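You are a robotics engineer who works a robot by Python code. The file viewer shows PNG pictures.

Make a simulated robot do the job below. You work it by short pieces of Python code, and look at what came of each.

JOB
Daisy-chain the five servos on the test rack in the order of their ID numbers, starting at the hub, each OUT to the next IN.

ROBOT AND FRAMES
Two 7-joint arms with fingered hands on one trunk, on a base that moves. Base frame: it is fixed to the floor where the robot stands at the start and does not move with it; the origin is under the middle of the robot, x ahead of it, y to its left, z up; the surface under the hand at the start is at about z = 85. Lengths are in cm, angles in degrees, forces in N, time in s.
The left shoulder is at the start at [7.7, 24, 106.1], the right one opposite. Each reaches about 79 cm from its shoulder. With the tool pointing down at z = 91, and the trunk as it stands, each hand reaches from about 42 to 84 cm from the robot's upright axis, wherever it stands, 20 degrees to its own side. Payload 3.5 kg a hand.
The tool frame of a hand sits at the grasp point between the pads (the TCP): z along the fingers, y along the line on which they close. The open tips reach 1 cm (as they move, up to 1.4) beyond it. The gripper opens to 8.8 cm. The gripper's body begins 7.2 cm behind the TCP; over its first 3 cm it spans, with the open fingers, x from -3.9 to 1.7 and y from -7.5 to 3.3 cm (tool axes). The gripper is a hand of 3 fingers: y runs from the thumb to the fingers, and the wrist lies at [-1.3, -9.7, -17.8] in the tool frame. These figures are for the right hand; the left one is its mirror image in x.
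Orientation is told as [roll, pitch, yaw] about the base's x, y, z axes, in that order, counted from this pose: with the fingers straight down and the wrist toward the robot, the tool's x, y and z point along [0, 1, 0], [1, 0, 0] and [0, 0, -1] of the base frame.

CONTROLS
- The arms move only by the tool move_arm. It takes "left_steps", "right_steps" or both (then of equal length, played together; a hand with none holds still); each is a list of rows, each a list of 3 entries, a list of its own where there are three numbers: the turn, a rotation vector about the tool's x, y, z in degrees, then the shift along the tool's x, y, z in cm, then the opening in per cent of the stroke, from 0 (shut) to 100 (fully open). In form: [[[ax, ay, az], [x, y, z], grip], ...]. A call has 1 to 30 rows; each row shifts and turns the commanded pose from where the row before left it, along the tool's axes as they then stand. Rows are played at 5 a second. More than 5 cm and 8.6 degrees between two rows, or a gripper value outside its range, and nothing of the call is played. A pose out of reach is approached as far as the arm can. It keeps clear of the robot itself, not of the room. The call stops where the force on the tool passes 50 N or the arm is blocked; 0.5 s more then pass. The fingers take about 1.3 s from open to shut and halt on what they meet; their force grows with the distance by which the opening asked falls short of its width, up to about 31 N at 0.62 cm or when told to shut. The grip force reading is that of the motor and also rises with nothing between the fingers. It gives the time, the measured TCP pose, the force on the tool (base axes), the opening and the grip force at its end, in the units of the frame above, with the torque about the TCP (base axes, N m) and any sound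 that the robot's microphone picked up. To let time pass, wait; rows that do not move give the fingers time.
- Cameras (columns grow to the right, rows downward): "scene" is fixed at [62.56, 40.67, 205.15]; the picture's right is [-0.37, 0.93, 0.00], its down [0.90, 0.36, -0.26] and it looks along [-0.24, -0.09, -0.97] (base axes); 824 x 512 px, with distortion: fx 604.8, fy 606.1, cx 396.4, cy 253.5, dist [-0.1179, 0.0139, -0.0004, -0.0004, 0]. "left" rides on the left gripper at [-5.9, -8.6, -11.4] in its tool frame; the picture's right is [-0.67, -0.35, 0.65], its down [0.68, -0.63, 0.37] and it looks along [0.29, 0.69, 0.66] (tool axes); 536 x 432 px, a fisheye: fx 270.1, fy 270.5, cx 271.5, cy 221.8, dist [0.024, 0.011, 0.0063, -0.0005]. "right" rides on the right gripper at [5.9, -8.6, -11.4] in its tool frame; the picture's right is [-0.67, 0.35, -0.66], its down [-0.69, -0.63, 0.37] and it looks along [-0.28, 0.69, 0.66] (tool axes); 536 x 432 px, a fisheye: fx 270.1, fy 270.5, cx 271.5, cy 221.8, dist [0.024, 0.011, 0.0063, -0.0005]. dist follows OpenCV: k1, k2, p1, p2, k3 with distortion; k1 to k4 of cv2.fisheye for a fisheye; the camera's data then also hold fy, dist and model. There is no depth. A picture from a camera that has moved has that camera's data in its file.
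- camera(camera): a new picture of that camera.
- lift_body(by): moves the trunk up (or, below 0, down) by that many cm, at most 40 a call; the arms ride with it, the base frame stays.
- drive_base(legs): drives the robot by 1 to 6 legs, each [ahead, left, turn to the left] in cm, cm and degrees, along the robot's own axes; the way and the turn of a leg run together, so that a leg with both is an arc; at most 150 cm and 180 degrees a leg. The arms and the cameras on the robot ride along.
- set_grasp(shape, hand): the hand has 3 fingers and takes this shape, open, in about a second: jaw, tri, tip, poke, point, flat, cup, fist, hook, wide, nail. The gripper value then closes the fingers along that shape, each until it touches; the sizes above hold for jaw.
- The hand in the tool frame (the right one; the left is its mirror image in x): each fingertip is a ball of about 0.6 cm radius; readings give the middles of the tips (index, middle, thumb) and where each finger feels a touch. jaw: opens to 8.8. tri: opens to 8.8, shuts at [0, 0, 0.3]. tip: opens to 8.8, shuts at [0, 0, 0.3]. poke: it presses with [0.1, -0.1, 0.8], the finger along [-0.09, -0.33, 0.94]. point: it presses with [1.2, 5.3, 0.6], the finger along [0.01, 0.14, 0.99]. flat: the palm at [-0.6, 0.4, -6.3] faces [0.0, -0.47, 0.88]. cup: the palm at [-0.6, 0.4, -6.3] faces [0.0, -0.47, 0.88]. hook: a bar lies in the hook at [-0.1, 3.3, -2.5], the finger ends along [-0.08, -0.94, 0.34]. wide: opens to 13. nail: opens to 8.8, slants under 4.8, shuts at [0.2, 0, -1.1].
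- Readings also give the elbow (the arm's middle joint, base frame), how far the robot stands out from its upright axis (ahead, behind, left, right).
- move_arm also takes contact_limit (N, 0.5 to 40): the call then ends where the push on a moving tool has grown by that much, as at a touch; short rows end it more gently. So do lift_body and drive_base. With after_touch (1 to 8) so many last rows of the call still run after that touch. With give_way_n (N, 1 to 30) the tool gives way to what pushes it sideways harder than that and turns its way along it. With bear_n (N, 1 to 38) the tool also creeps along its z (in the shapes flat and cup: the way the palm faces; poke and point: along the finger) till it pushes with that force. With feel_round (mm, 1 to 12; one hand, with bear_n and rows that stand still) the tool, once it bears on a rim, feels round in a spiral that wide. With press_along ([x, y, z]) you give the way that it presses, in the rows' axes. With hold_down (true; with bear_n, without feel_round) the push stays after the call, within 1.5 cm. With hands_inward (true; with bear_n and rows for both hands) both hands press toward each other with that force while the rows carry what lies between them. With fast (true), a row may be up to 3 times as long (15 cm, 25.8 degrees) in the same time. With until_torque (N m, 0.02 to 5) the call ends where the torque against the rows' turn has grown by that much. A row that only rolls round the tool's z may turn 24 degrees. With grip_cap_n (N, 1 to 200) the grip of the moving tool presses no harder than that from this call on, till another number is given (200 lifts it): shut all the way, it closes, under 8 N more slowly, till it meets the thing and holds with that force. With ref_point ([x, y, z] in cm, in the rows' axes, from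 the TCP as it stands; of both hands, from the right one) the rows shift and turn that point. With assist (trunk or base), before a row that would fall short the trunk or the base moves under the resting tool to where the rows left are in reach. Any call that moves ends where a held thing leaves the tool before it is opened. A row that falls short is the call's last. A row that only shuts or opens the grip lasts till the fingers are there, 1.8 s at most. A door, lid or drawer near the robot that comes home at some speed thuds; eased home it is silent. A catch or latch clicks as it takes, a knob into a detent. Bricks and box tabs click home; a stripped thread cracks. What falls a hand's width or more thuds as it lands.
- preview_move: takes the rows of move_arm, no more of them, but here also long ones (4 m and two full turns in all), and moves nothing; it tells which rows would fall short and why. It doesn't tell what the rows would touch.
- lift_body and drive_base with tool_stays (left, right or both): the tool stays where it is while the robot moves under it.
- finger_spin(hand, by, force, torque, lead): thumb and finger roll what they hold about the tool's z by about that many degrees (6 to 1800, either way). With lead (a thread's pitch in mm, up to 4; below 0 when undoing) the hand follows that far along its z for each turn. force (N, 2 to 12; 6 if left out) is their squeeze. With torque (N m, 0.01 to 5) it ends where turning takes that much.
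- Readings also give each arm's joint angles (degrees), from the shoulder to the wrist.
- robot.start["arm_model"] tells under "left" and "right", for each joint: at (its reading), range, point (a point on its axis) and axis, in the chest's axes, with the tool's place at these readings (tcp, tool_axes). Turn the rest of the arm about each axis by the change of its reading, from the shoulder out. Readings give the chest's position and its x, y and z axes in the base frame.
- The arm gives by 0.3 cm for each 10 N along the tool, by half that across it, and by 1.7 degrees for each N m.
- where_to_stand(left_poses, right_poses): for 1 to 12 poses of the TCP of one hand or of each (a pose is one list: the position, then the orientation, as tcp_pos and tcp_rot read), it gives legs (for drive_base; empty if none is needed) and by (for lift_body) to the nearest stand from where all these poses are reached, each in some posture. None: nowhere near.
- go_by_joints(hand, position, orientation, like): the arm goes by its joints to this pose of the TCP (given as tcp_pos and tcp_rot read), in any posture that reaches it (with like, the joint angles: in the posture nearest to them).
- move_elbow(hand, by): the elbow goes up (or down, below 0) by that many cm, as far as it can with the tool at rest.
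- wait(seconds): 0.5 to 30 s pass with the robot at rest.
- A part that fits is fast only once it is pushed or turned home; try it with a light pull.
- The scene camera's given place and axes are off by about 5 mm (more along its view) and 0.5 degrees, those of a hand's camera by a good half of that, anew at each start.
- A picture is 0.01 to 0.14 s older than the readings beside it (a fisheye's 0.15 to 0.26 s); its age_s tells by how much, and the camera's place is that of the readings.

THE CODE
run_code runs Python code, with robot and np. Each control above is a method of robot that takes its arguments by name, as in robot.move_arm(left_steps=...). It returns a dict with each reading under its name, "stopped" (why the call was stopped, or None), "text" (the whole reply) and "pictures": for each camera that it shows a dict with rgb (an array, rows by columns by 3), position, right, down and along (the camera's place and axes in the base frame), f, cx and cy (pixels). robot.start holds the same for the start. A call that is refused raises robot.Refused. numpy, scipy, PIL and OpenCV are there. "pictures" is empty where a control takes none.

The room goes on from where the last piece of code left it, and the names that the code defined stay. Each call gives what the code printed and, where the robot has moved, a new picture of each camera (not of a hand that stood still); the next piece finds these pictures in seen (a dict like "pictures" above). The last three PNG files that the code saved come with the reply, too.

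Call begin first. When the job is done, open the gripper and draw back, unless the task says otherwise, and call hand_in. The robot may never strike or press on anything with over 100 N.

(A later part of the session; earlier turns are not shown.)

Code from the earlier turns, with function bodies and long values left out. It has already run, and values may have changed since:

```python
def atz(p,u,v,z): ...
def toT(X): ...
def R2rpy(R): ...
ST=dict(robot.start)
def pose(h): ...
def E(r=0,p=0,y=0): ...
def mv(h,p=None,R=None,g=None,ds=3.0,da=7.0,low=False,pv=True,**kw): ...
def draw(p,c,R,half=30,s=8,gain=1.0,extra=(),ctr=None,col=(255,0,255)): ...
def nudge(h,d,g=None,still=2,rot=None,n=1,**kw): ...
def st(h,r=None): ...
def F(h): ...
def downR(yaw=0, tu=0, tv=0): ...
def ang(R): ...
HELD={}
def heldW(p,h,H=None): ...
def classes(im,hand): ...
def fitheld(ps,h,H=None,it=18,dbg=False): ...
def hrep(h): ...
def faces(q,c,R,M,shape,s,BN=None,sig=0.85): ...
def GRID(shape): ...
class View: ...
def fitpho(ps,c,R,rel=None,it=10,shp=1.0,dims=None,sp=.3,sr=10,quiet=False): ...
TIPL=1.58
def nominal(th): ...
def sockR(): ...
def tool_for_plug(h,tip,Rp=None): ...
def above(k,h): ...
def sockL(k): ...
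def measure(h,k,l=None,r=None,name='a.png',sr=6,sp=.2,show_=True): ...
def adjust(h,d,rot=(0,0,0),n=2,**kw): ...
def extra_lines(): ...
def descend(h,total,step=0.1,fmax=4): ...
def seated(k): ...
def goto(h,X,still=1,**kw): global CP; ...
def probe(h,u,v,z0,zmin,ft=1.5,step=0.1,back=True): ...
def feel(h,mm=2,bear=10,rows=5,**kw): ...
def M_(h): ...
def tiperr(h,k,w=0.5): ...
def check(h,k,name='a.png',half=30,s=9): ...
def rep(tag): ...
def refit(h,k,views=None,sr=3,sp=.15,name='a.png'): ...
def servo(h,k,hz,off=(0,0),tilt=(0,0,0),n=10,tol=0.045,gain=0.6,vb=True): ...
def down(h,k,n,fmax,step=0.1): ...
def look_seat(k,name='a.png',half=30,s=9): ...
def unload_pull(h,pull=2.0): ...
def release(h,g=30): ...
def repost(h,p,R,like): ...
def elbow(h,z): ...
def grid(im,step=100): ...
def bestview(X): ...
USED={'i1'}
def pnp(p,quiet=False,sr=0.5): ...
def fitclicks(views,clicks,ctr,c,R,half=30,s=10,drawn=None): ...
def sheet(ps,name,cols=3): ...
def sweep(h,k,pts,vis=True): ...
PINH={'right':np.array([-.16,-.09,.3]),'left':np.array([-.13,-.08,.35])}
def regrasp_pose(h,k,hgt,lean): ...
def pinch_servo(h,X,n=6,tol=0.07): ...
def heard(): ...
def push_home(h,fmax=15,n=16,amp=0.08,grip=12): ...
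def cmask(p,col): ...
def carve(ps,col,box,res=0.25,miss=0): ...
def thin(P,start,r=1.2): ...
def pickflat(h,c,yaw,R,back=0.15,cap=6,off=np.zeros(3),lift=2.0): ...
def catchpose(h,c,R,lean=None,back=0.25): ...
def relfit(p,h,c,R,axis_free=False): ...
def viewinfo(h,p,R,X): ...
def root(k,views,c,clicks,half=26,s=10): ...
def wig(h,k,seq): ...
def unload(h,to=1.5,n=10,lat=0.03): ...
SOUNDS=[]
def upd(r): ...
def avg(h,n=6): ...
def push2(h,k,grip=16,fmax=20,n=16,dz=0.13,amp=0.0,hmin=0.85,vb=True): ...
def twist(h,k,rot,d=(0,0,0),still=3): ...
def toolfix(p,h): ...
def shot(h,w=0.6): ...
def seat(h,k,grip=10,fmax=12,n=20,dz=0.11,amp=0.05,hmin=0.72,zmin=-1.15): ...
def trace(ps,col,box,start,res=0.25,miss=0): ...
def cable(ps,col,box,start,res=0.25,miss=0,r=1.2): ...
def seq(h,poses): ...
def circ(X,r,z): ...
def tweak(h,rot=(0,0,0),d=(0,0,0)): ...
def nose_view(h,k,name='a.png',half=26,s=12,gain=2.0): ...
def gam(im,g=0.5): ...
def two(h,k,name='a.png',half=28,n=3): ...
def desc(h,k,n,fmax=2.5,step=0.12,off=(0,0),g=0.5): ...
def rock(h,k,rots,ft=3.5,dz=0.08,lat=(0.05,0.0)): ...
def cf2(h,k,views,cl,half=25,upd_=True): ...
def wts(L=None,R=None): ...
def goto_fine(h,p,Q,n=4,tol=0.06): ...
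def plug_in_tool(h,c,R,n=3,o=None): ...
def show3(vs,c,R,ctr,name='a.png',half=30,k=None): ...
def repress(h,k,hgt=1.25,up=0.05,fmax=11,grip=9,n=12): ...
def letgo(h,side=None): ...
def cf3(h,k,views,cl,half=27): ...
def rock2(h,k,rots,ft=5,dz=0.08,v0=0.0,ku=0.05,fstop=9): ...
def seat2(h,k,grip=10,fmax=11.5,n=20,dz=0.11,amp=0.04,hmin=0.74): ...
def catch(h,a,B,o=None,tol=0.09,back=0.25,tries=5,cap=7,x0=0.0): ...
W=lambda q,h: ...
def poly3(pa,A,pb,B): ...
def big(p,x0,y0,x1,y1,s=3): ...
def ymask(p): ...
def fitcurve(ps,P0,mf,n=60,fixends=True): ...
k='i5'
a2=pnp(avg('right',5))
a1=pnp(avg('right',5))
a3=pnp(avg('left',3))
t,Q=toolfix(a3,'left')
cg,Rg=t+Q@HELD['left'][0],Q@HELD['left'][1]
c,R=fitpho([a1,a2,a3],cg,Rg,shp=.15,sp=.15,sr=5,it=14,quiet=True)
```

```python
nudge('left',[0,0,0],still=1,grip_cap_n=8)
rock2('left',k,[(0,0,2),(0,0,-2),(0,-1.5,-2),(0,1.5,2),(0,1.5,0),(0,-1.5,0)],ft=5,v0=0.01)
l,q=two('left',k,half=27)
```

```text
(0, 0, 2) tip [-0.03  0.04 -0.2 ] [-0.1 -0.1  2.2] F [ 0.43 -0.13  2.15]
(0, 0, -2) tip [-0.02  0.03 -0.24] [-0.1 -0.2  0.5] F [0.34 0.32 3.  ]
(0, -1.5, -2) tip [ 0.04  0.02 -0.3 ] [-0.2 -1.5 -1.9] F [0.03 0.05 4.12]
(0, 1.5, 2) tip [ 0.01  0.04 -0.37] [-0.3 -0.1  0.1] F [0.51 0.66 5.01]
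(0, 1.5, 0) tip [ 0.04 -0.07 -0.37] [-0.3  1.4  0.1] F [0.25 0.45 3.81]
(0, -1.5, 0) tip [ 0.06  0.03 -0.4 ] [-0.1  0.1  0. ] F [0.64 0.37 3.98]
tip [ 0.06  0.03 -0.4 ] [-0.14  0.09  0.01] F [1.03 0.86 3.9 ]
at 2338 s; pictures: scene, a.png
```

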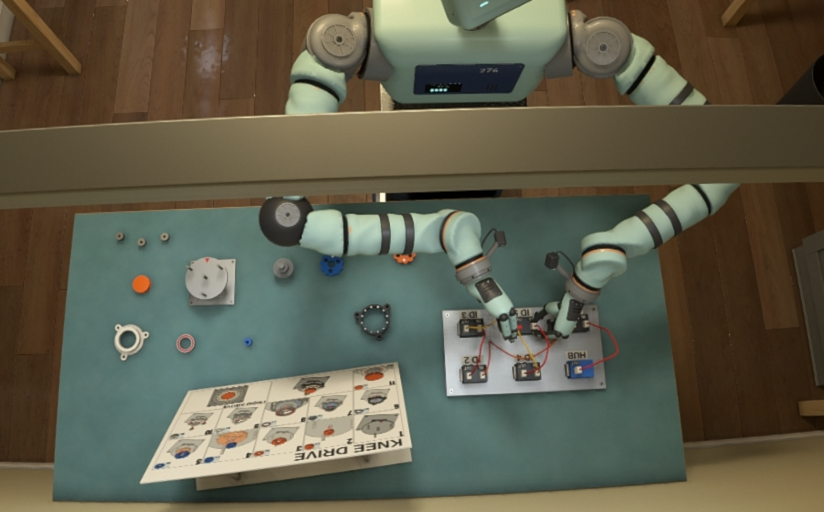

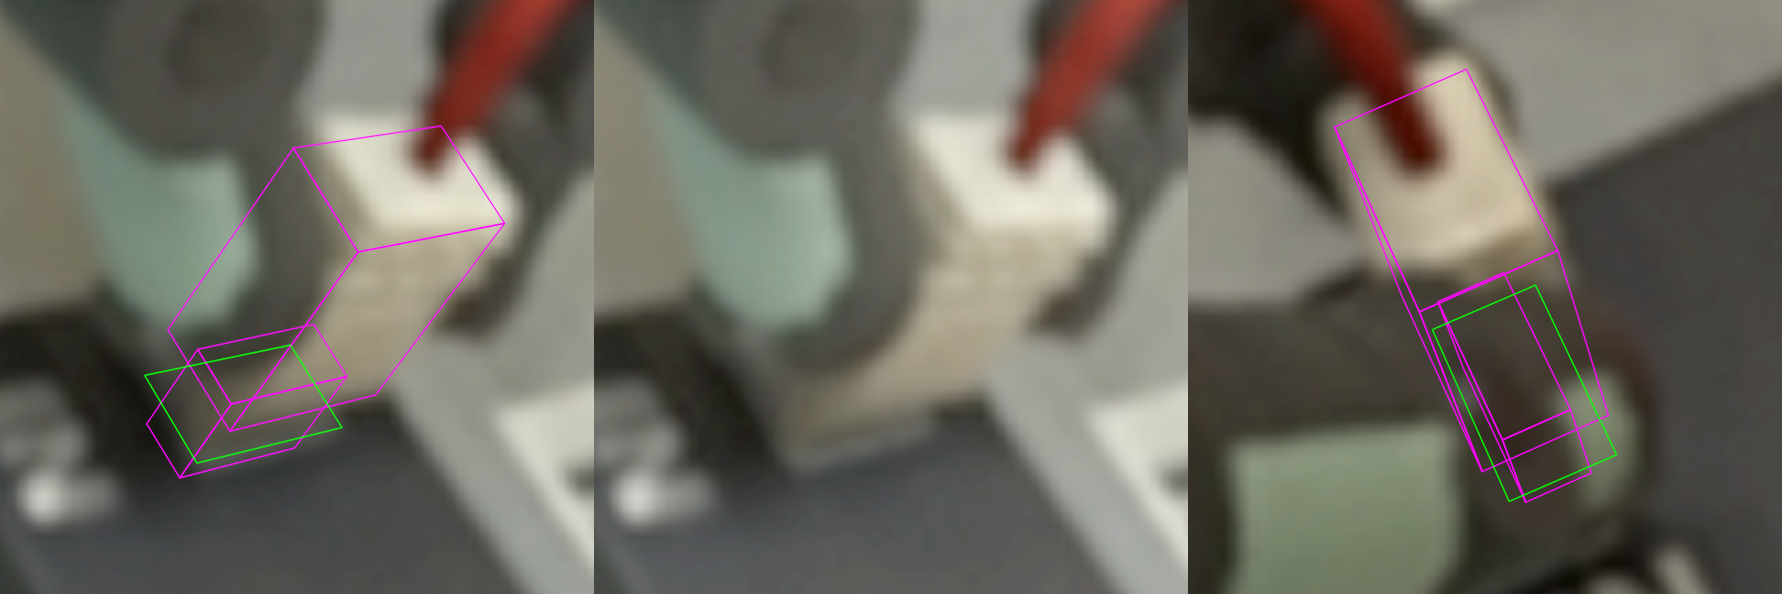

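```python
a2=l
mv('right',[61.5,31.8,100.3],E(0,-44,46),ds=1.5,da=4)
a1=pnp(avg('right',5)); a3=pnp(avg('left',3))
t,Q=toolfix(a3,'left'); cg,Rg=t+Q@HELD['left'][0],Q@HELD['left'][1]
c,R=fitpho([a1,a2,a3],cg+[0,0,.2],Rg,shp=.15,sp=.15,sr=5,it=14,quiet=True); print(c-cg,ang(R),ang(Rg),c+TIPL*R[:,2]-above(k,0),R.T@(t+Q@PINH['left']-c),F('left'))
show3([a1,a2,a3],c,R,above(k,1.0),k=k,half=25)
```

```text
pnp right ['L5', 'Ti1', 'To1', 'To4', 'Ti5', 'To5'] [-0.03 -0.01 -0.02 -0.06  0.04  0.03] rms 0.22
pnp left ['L2', 'L3', 'L5', 'Ti1', 'To1', 'To2', 'Ti3', 'To3', 'Ti4', 'To4', 'To5'] [-0.08  0.1   0.07  0.05  0.01  0.07] rms 0.08
[0.   0.06 0.15] [ 5.45  4.38 -1.72] [-0.13  0.1   0.62] [-0.05  0.23 -0.23] [ 0.04 -0.08 -0.06] [1.04 0.64 4.5 ]
at 2341 s; pictures: scene, right, a.png
```

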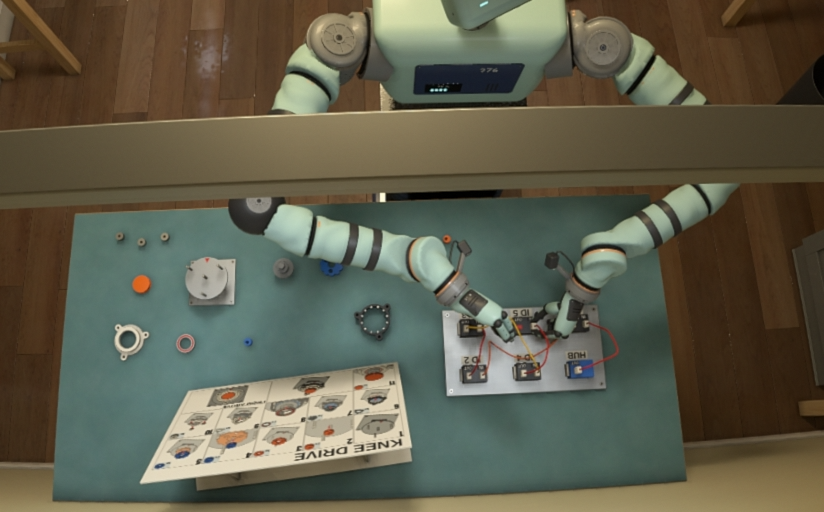

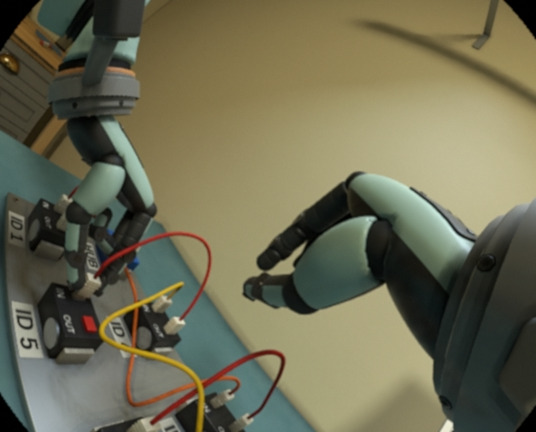

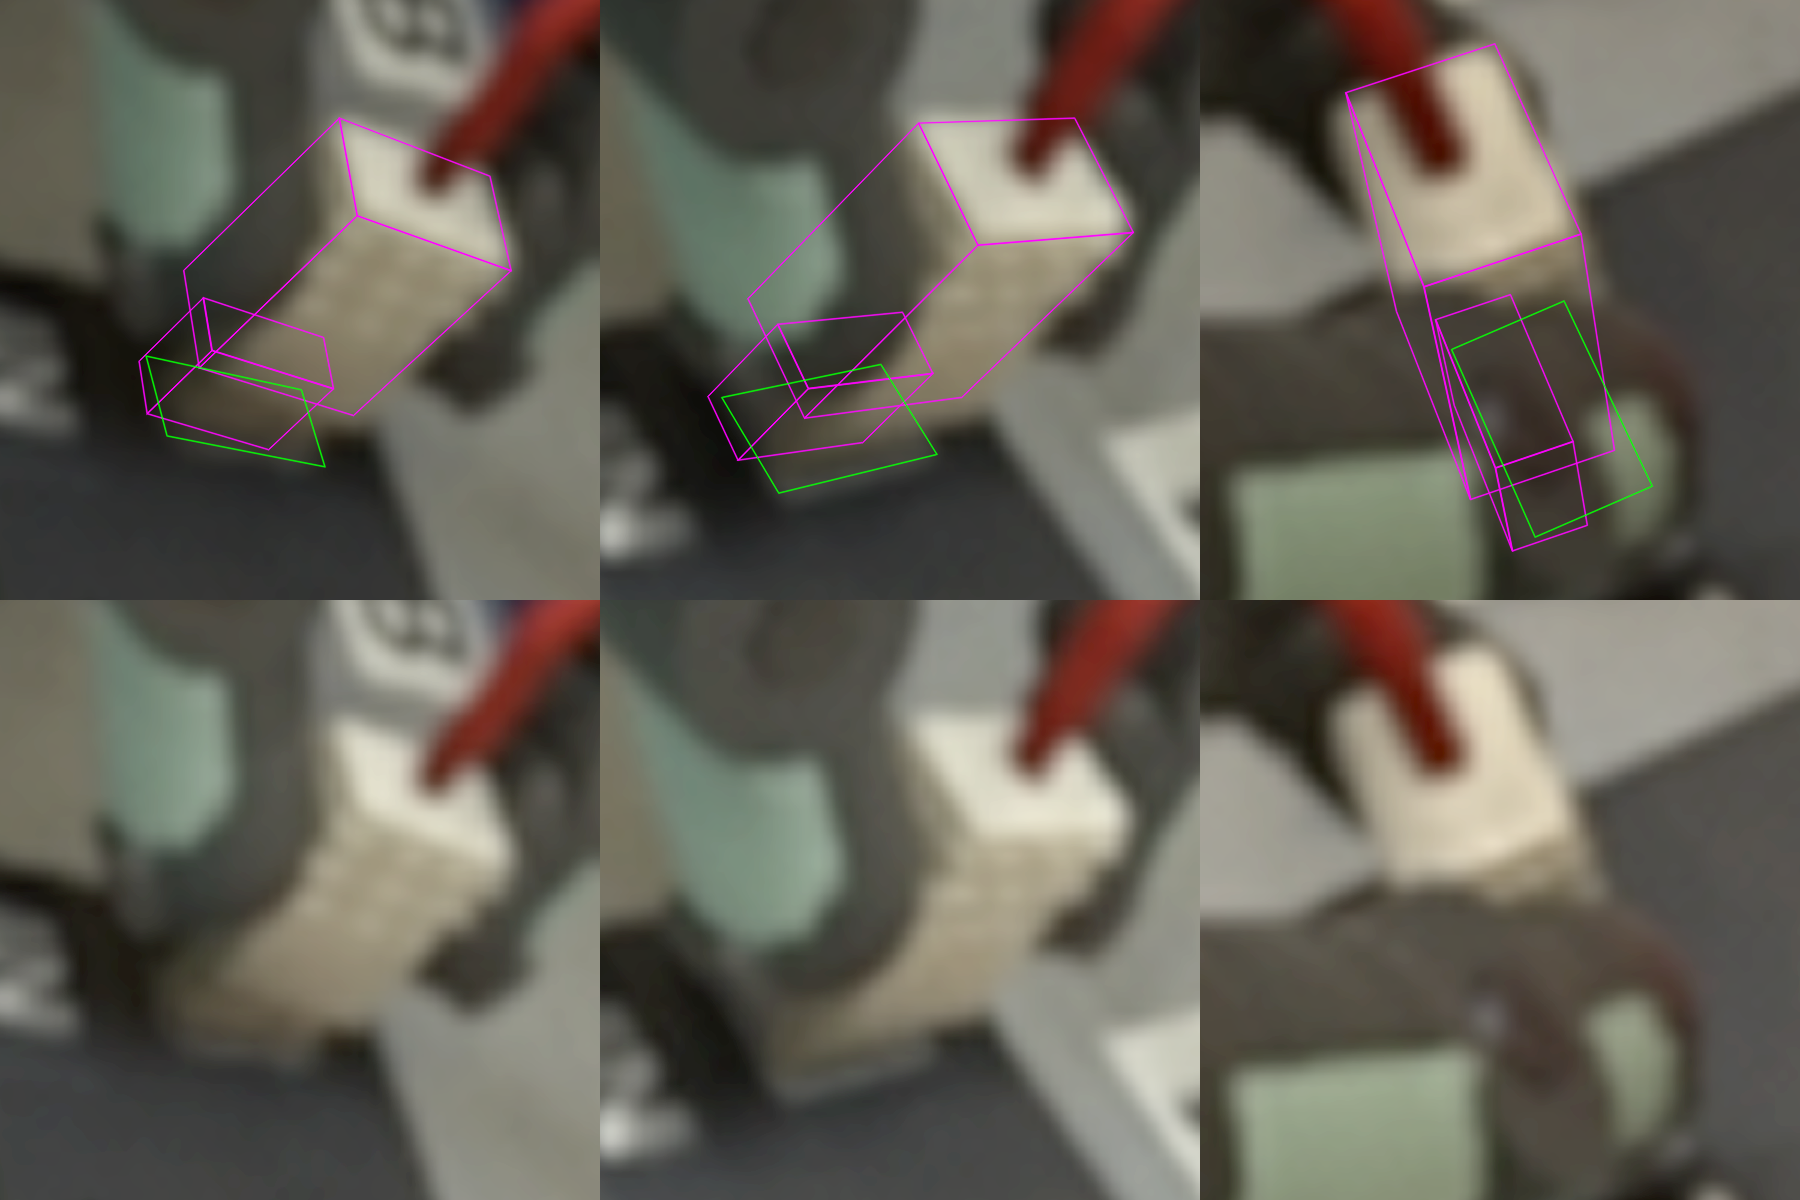

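```python
print(c-0.84*R[:,2]-above(k,0))
rock2('left',k,[(0,-1.5,0),(0,-1.5,0),(0,0,2),(0,0,-2),(0,0,-1.5),(0,0,1.5)],ft=5.5,v0=0.02,ku=0.03)
l,q=two('left',k,half=27)
```

```text
[ 0.13 -0.01  2.17]
(0, -1.5, 0) tip [ 0.12 -0.01 -0.45] [-0.2 -1.3 -0. ] F [-0.56  0.54  6.15]
(0, -1.5, 0) tip [ 0.08  0.   -0.48] [ 0.2 -3.   0.4] F [0.25 0.68 6.4 ]
(0, 0, 2) tip [ 0.08  0.03 -0.53] [ 0.1 -3.   2.1] F [-0.07  0.61  6.94]
(0, 0, -2) tip [ 0.05  0.01 -0.51] [ 0.  -3.1  0.3] F [0.59 0.63 5.57]
(0, 0, -1.5) tip [ 0.12  0.07 -0.56] [-0.1 -3.2 -1.2] F [-0.09  0.15  5.33]
(0, 0, 1.5) tip [ 0.06 -0.02 -0.59] [-0.1 -3.2  0.2] F [0.74 0.45 6.32]
tip [ 0.06 -0.02 -0.59] [-0.11 -3.18  0.26] F [1.27 0.65 5.9 ]
at 2348 s; pictures: scene, left, a.png
```

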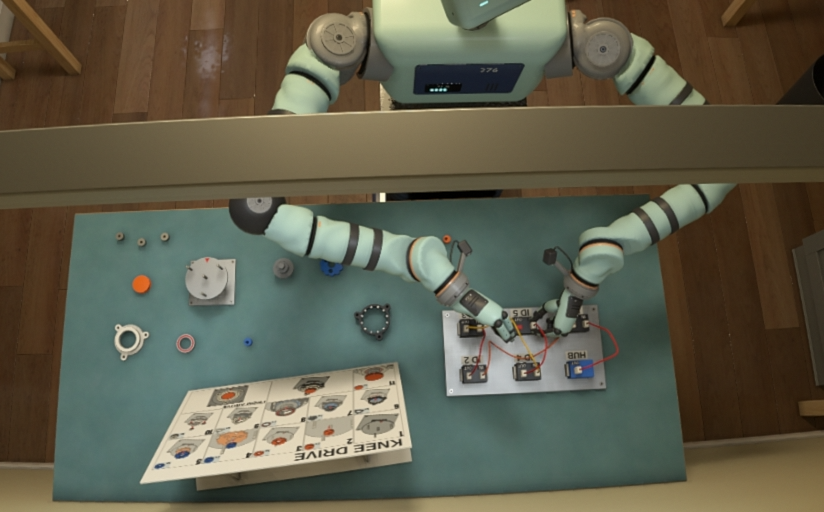

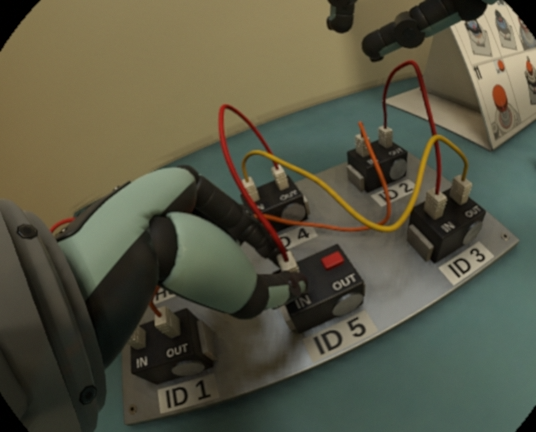

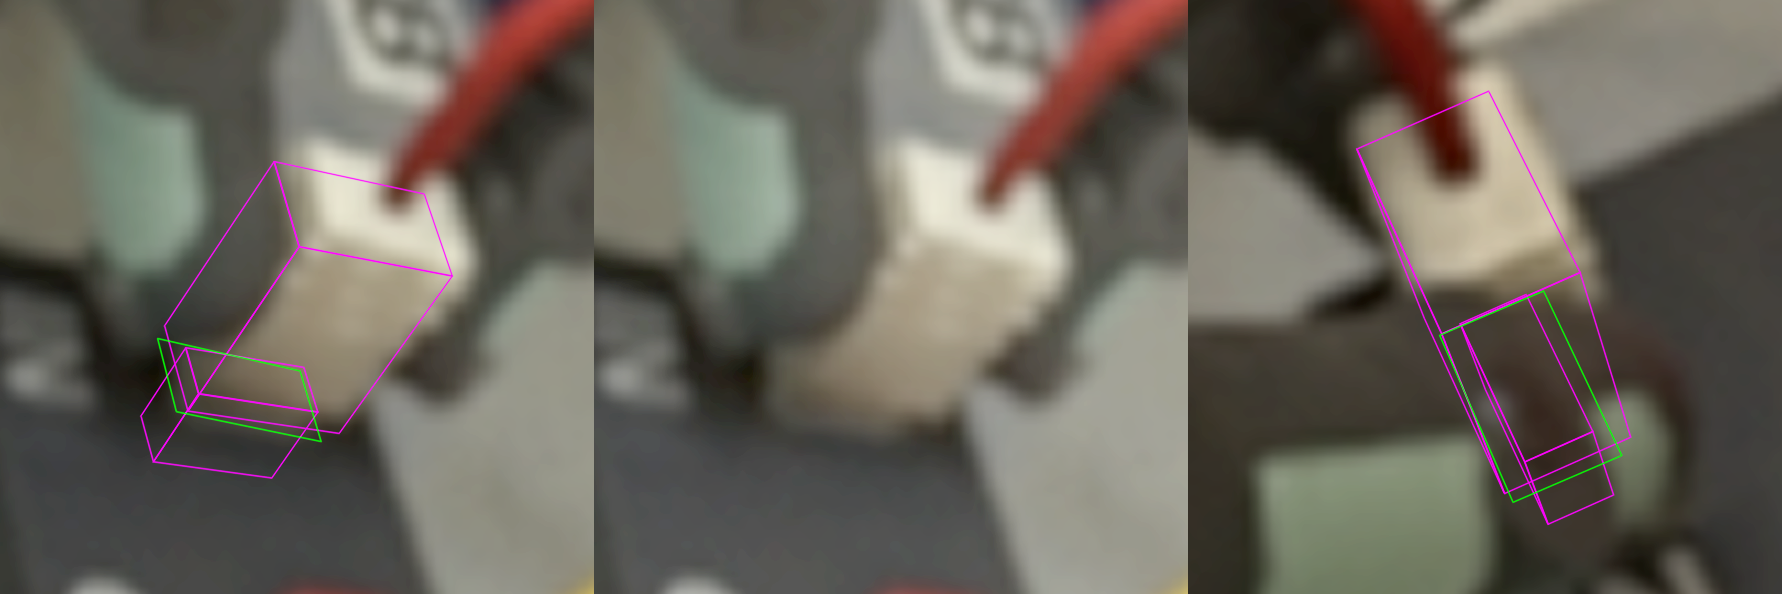

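```python
tweak('left',rot=(0,3,0),d=(0.02,0,0.22)); USED.add(k)
ok=seat2('left',k,hmin=0.72); print(ok,SOUNDS[-2:])
look_seat(k,half=28,s=10)
```

```text
0 tip [ 0.01 -0.02 -0.42] pinch h 1.15 F [0.86 0.89 8.32] open 0.67
*** ['heard: snap']
1 tip [ 0.09 -0.02 -0.63] pinch h 0.94 F [-0.06  0.39  7.13] open 0.67
2 tip [ 0.07 -0.02 -0.71] pinch h 0.86 F [-0.11  0.59  7.65] open 0.67
3 tip [ 0.06 -0.02 -0.72] pinch h 0.85 F [0.28 0.73 9.17] open 0.67
4 tip [-0.01 -0.   -0.77] pinch h 0.81 F [ 1.34  0.79 10.59] open 0.68
5 tip [ 0.02  0.01 -0.76] pinch h 0.81 F [-2.04  0.88 11.72] open 0.65
True [(2276.5, ['heard: snap']), (2350.7, ['heard: snap'])]
at 2355 s; pictures: scene, left, a.png
```

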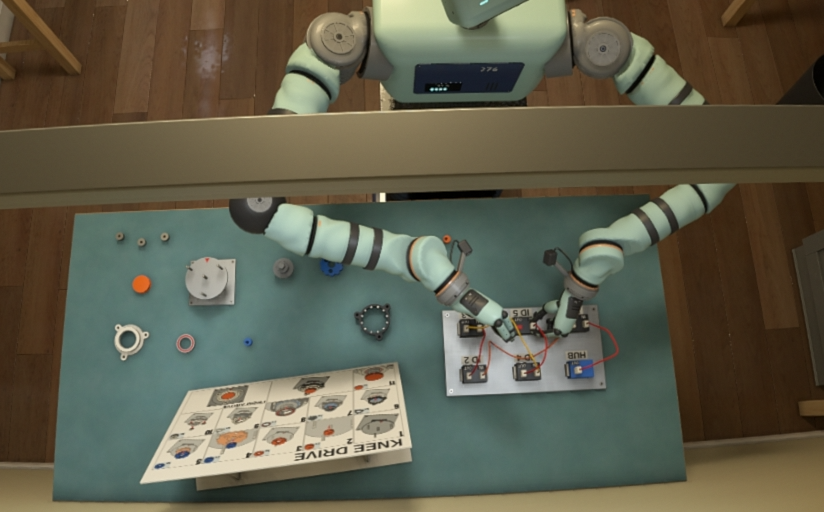

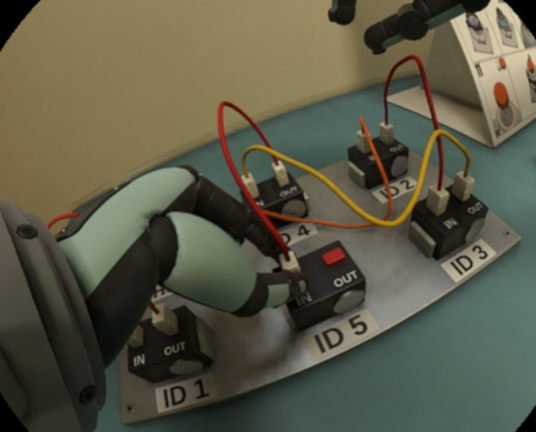

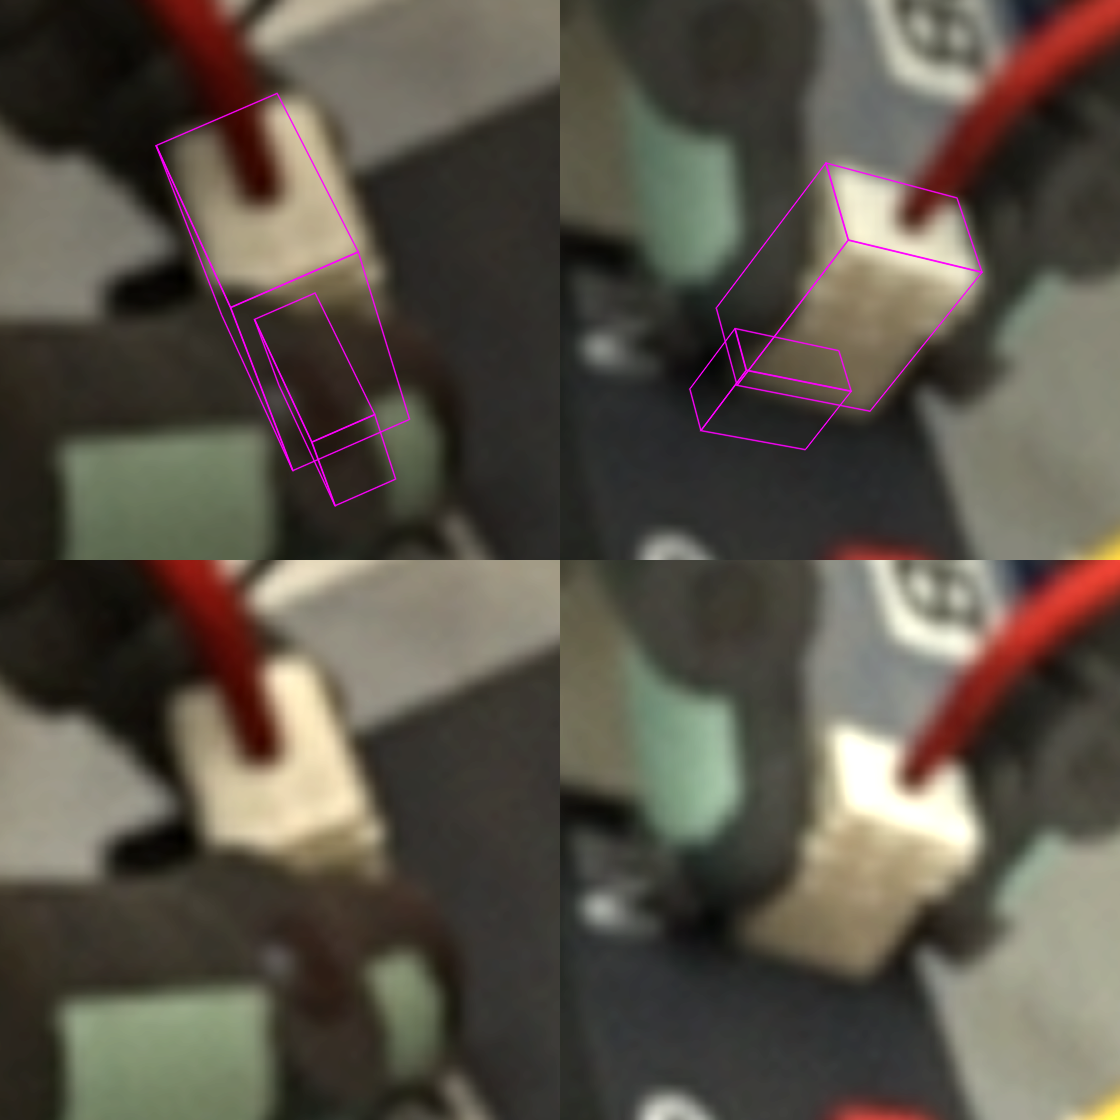

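```python
unload('left',to=4); nudge('left',[0,0,0],g=28,still=4); print(F('left'),ST['left_opening'])
t,Q=pose('left'); mv('left',t+[0,1.3,1.5],ds=1,low=True); print(F('left')); mv('left',t+[-0.5,2.8,4.8],ds=1.5,low=True); print(F('left')); mv('left',t+[-1,4,9],ds=2); st('left')
look_seat(k,half=28,s=10)
```

```text
[-1.82  1.32  9.38]; [-0.48  1.17  4.99]; [0.04 1.61 3.07]; 
[-0.11  0.42  1.24] 2.61
[-0.52 -0.43  0.2 ]
[-0.22 -0.01  0.3 ]
[57.49 43.23 98.86] [-30.2  -2.8   2.5] F [ 0.03 -0.67 -0.9 ] open 2.49 g 0.0 tips [-0.15  1.81  0.27  0.   -1.94  0.37] []
at 2363 s; pictures: scene, left, a.png
```

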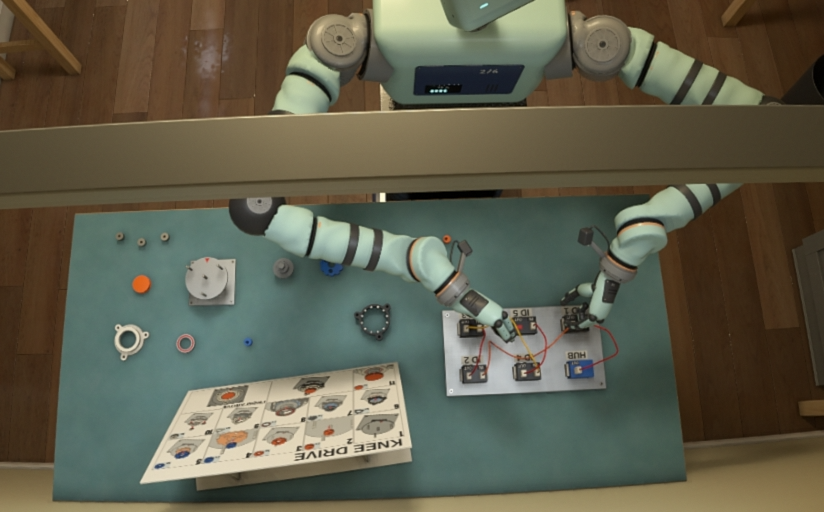

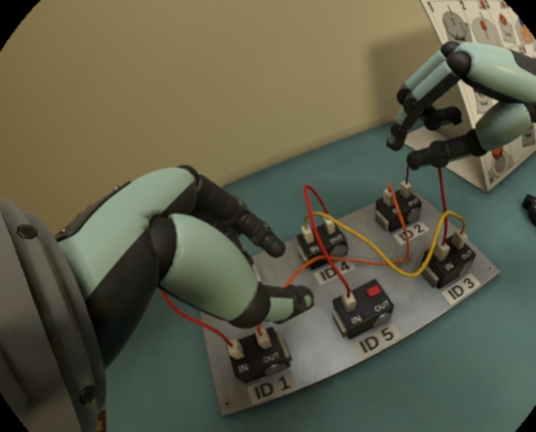

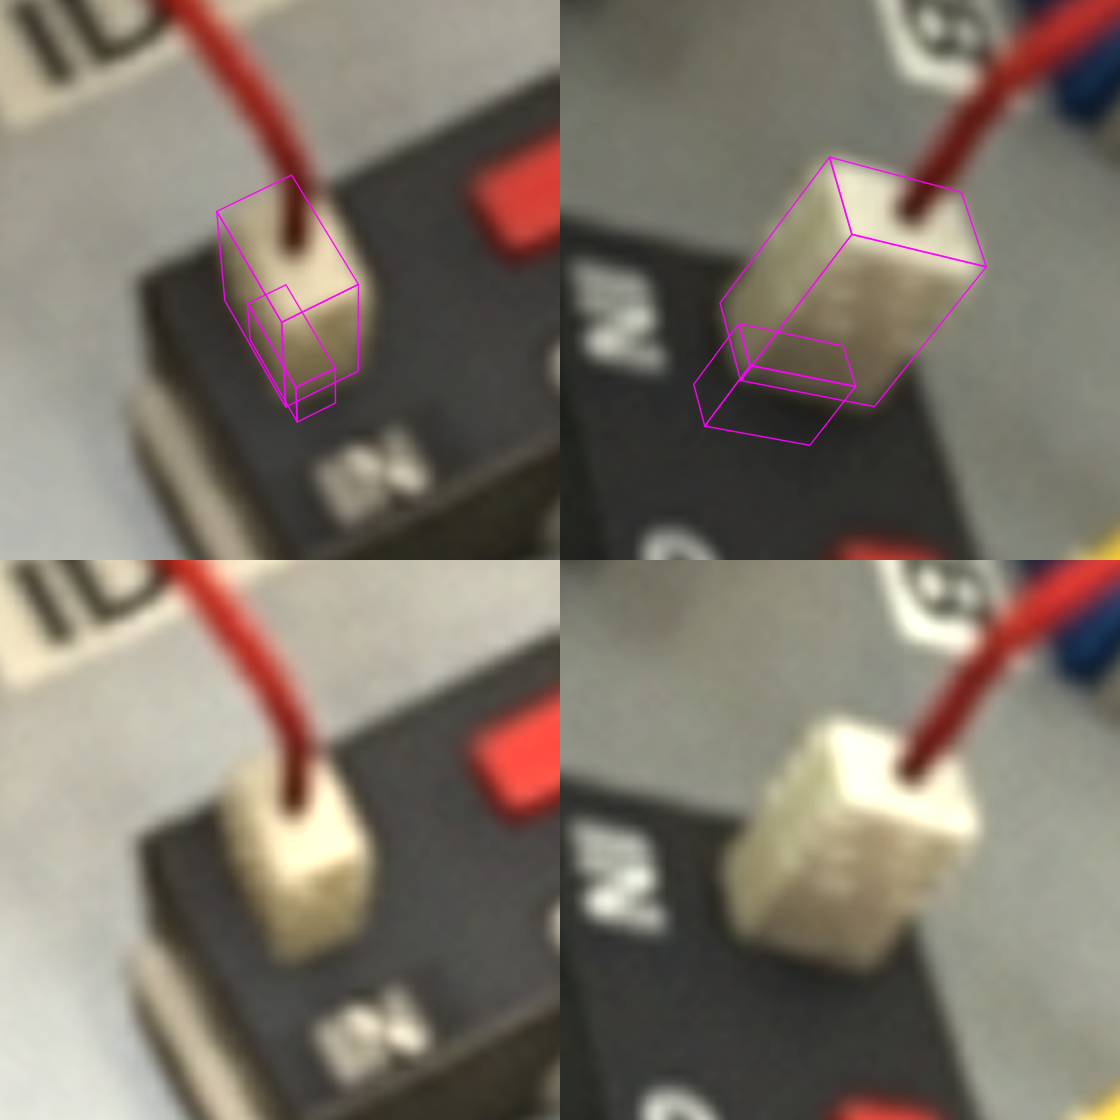

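```python
mv('left',[57,50,104],E(-28,-5,0),ds=2,da=5)
mv('right',[64,34,103],E(0,-44,30),ds=2,da=5); mv('right',[69,39,102],E(0,-44,30),ds=2,da=5); st('right'); print(toT(ST['right_elbow']))
v1=pnp(avg('right',6))
def allseat(v,ks,name,half=18,s=10):
    sheet([gam(draw(v,*seated(kk),gain=1.2,half=half,s=s),.8) for kk in ks]+[gam(draw(v,seated(kk)[0],None,gain=1.2,half=half,s=s),.8) for kk in ks],name,len(ks))
allseat(v1,['oh','i4','o4'],'a.png',half=24,s=12)
```

```text
[ 69.12  39.21 101.97] [  0.3 -43.9  30. ] F [ 0.01 -0.22 -0.2 ] open 0.47 g 0.0 tips [ 0.09  0.87  0.38  0.02 -1.09  0.31] []
[ 43.62   1.81 115.81]
pnp right ['Toh', 'Ti4'] [-0.06 -0.06 -0.04 -0.03  0.02  0.01] rms 0.01
at 2368 s; pictures: scene, right, left, a.png
```

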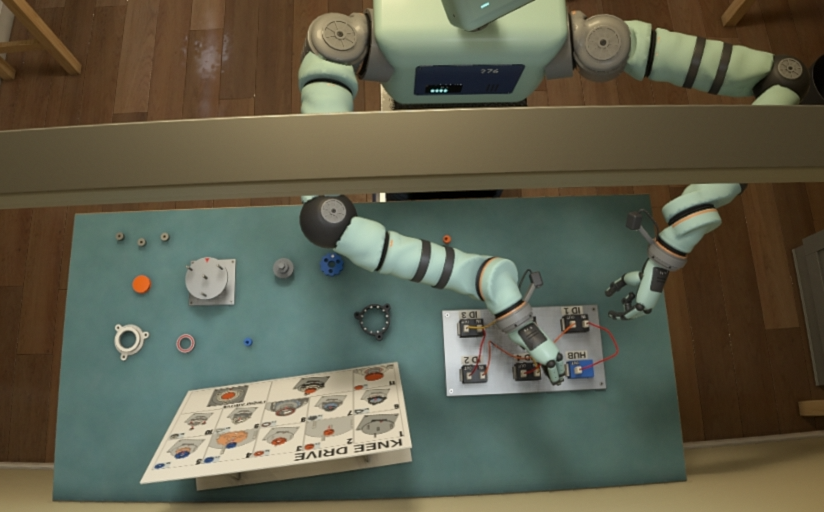

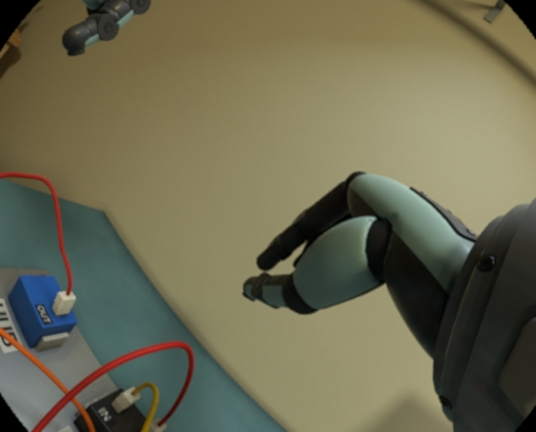

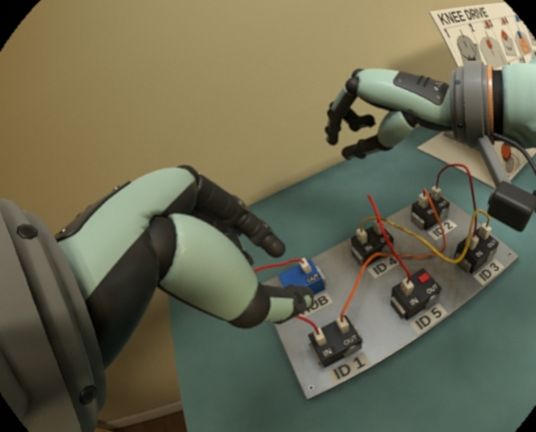

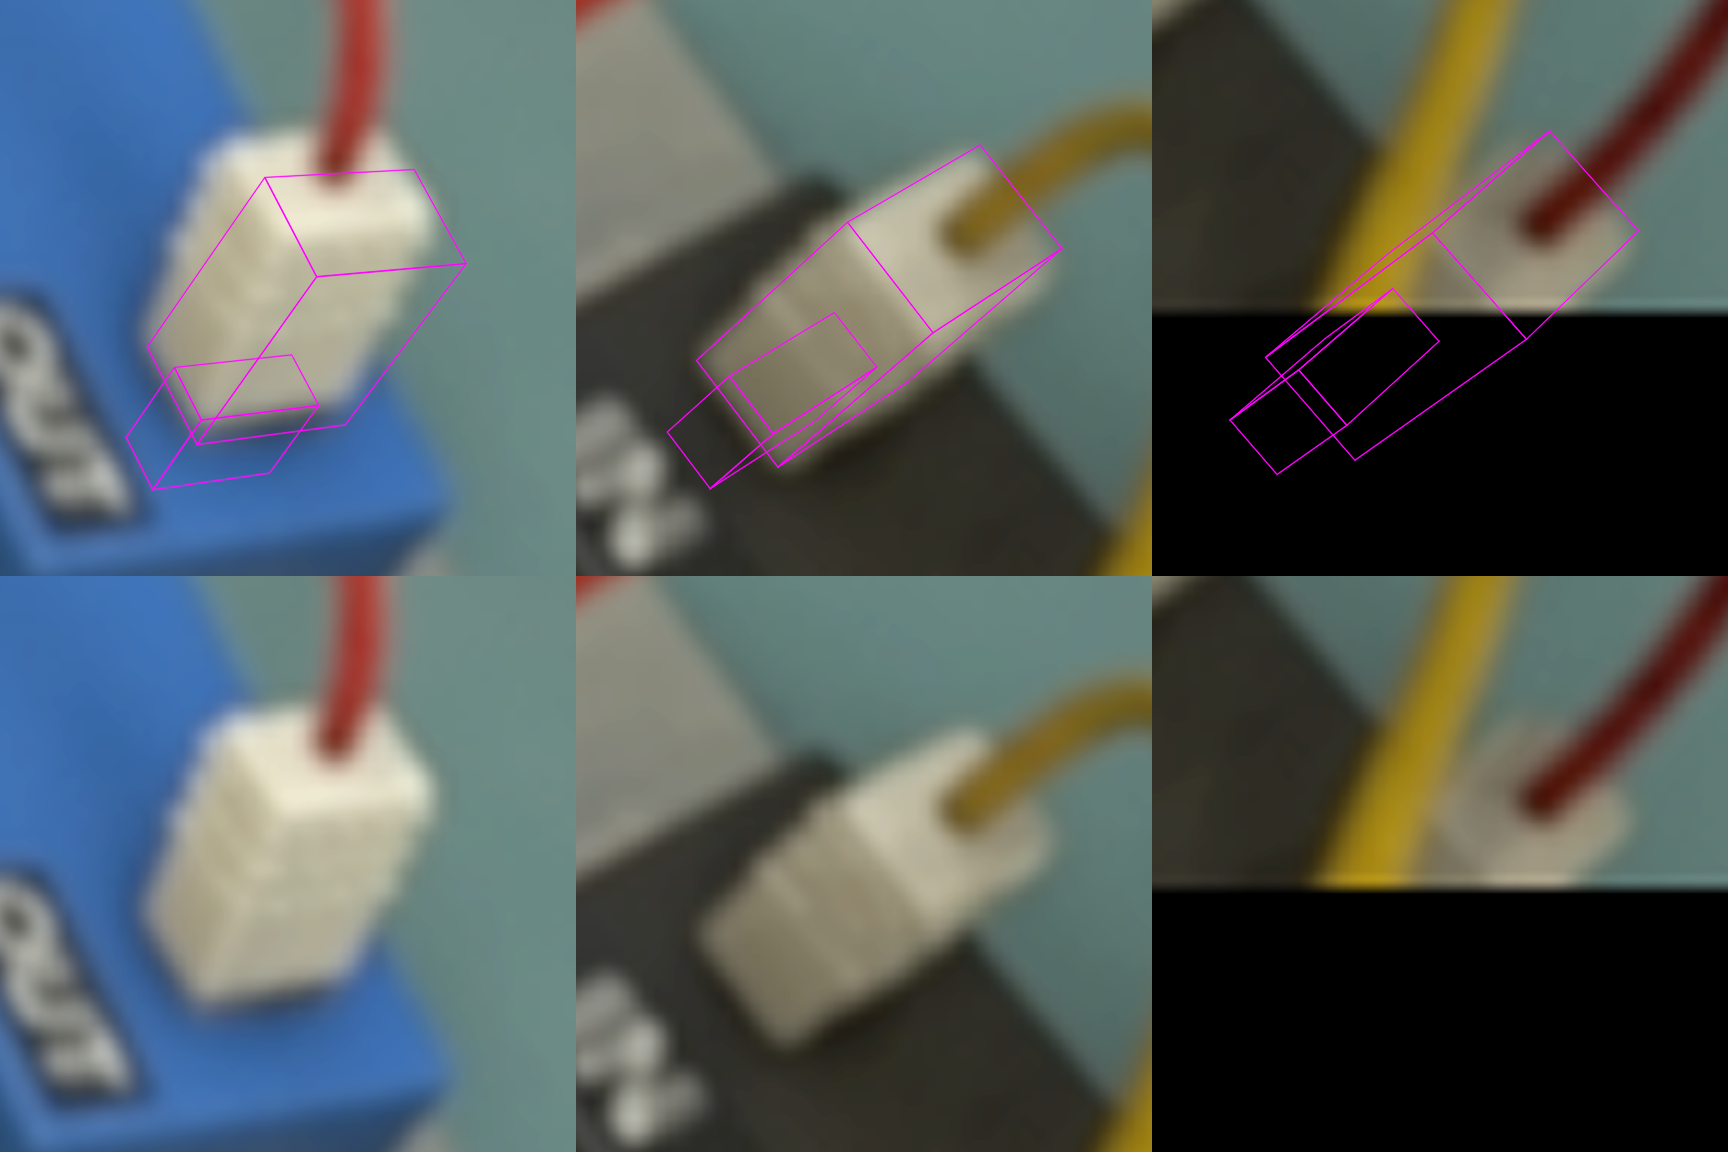

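```python
k='oh'
mv('left',[63,57,103],E(-14,-22,-15),ds=2,da=5); mv('left',[69,57,100.5],E(0,-38,-30),ds=2,da=5); st('left'); print(ST['left_joint angles'],toT(ST['left_elbow']))
v2=pnp(avg('left',6))
mv('right',[68.5,42,102],E(8,-25,5),ds=2,da=5); st('right')
v3=pnp(avg('right',6))
cg,Rg=seated(k)
c,R=fitpho([v1,v2,v3],cg+[0,.15,.15],downR(0.6,-9,0),shp=.15,sp=.2,sr=8,it=16); print(c-cg,ang(R),c+TIPL*R[:,2]-above(k,0))
show3([v1,v2,v3],c,R,cg,half=25)
```

```text
[ 69.12  56.66 100.55] [ -0.2 -37.8 -30.2] F [0.26 0.1  0.3 ] open 2.49 g 0.1 tips [-0.15  1.81  0.27  0.   -1.94  0.37] []
[50.7, 78.8, -46.1, 93.9, 113.9, -12.2, -23.7] [ 26.41  76.61 112.04]
pnp left ['Toh', 'Ti4'] [-0.1  -0.01  0.01 -0.04  0.03 -0.03] rms 0.04
[ 68.52  41.92 102.07] [  7.9 -25.2   4.8] F [-0.01 -0.76  0.3 ] open 0.47 g 0.1 tips [ 0.09  0.87  0.38  0.02 -1.09  0.31] []
pnp right ['LH', 'Toh', 'Ti4'] [ 0.02  0.05 -0.02  0.01  0.    0.03] rms 0.06
shifts [-0.   0.   0.1 -0.  -0.  -0.1] 
[-0.12  0.16  0.12] [-5.65 -9.29 -2.19] [ 0.13 -0.   -0.6 ]
at 2374 s; pictures: scene, right, left, a.png
```

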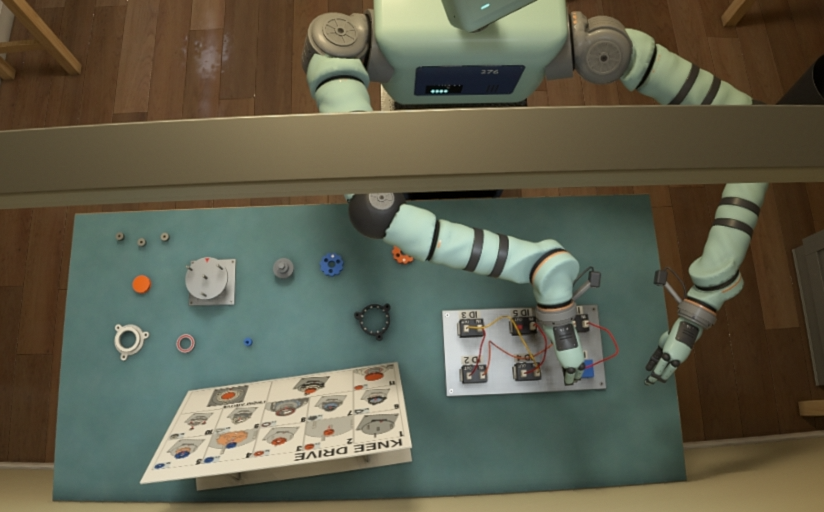

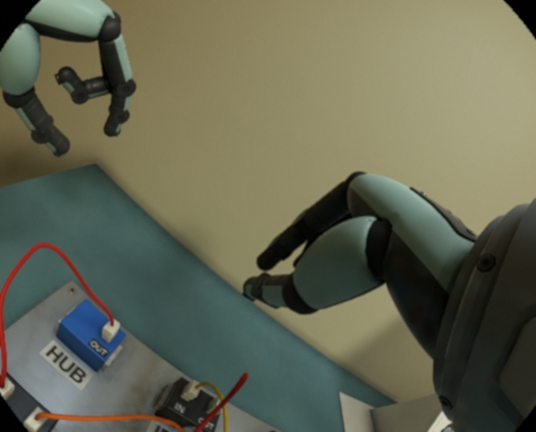

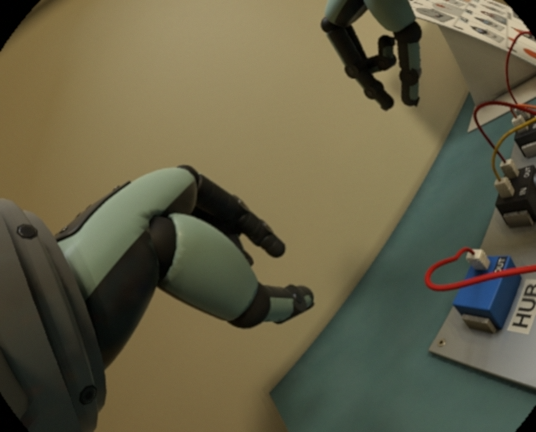

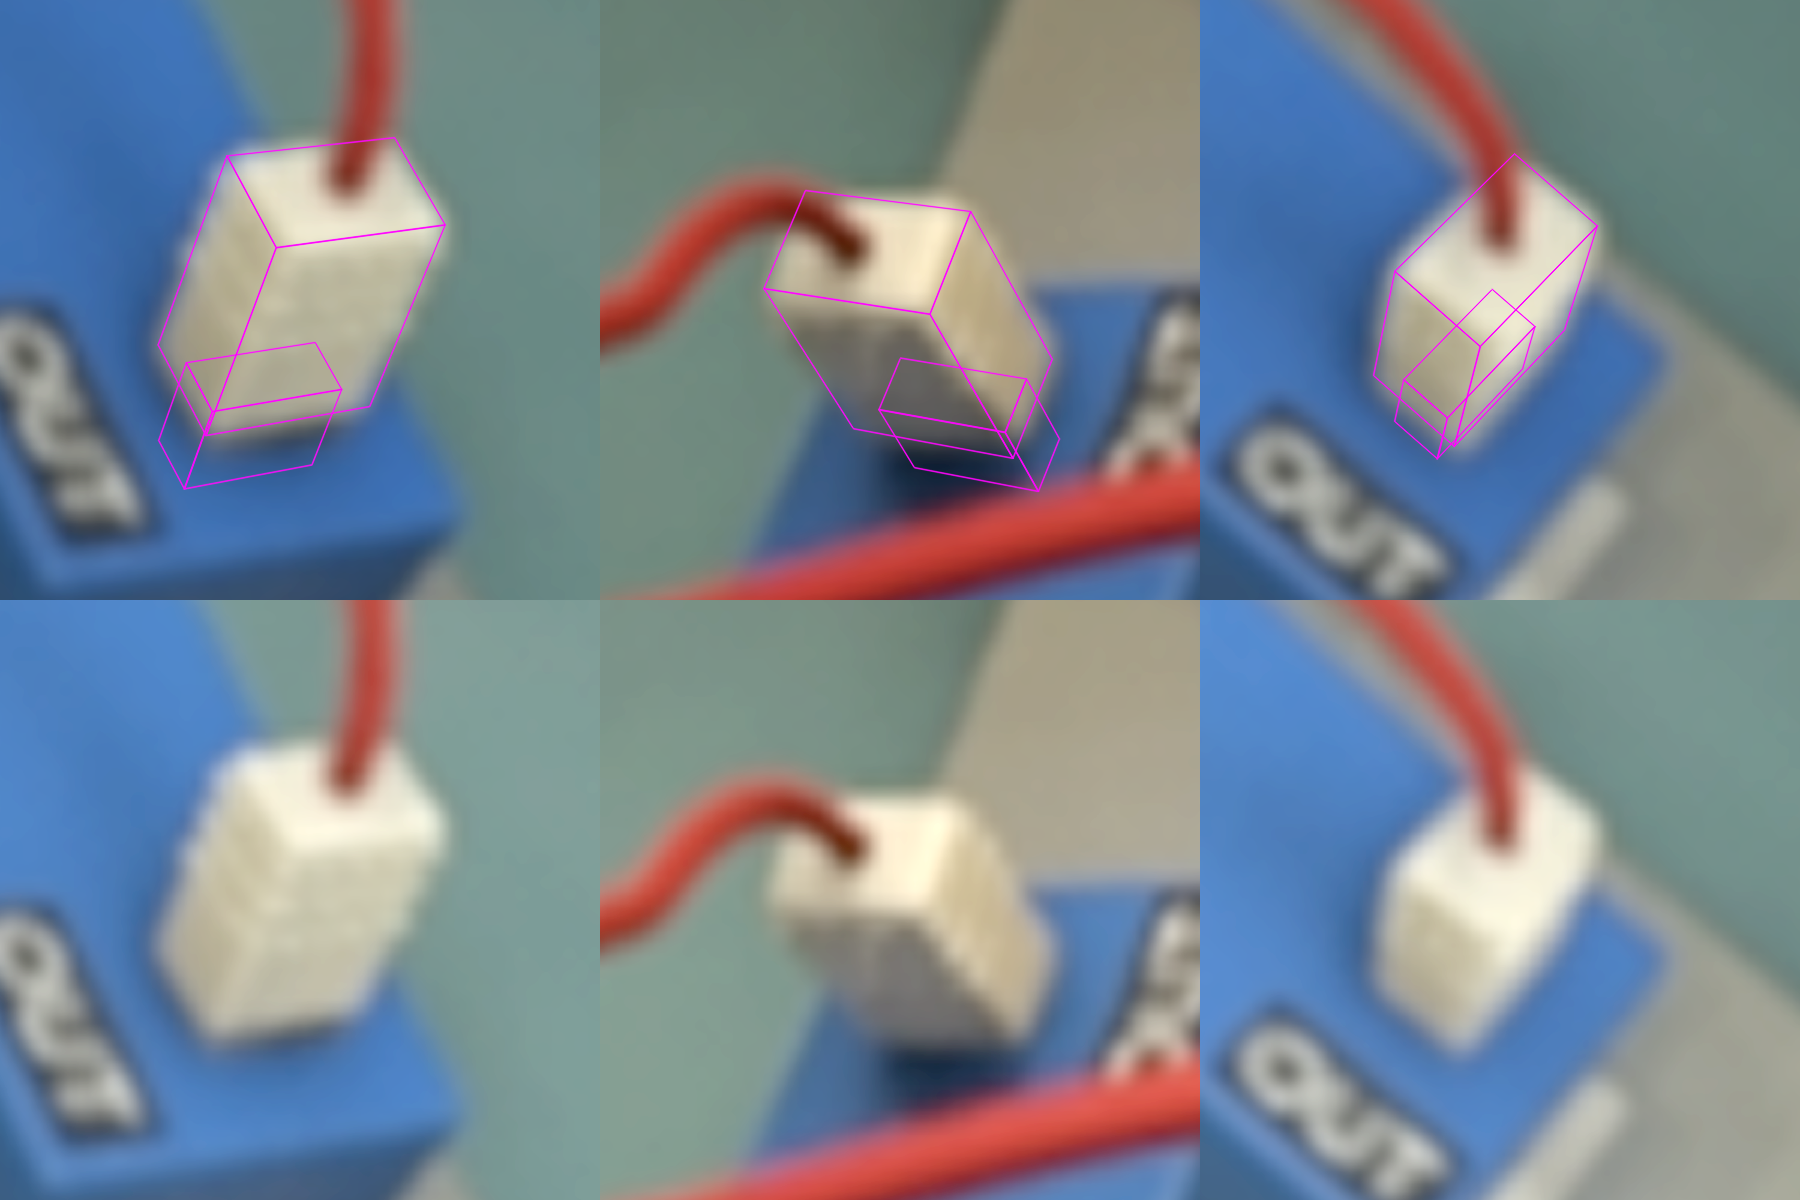

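```python
for z in (96,97,98): print(z,atz(v1,186,348,z),atz(v3,246,376,z))
cH,RH=c+[0.02,0,0],downR(-0.5,-5.6,-8)
p_,Q_=catchpose('right',cH,RH,lean=17,back=0.4); print(p_,R2rpy(Q_))
mv('right',p_+[0,-1.0,7],Q_,g=28,ds=1.5,da=4); st('right')
mv('left',[69,57.5,99.5],E(0,-38,-8),ds=2,da=5); print(ST['left_joint angles'],toT(ST['left_elbow']))
```

```text
96 [67.27 38.86 96.  ] [66.69 38.03 96.  ]
97 [65.59 38.66 97.  ] [65.81 38.57 97.  ]
98 [63.91 38.46 98.  ] [64.93 39.12 98.  ]
[67.37 47.2  90.31] [11.4 -8.  -0.5]
[67.2  46.26 97.43] [11.2 -7.8 -0.6] F [-0.13 -0.05 -1.  ] open 2.04 g 0.1 tips [-0.03  1.77  0.34 -0.02 -1.82  0.36] []
[105.1, 81.6, -121.2, 107.4, 149.6, 39.7, -56.6] [ 29.93  73.51 124.11]
at 2378 s; pictures: scene, right, left
```

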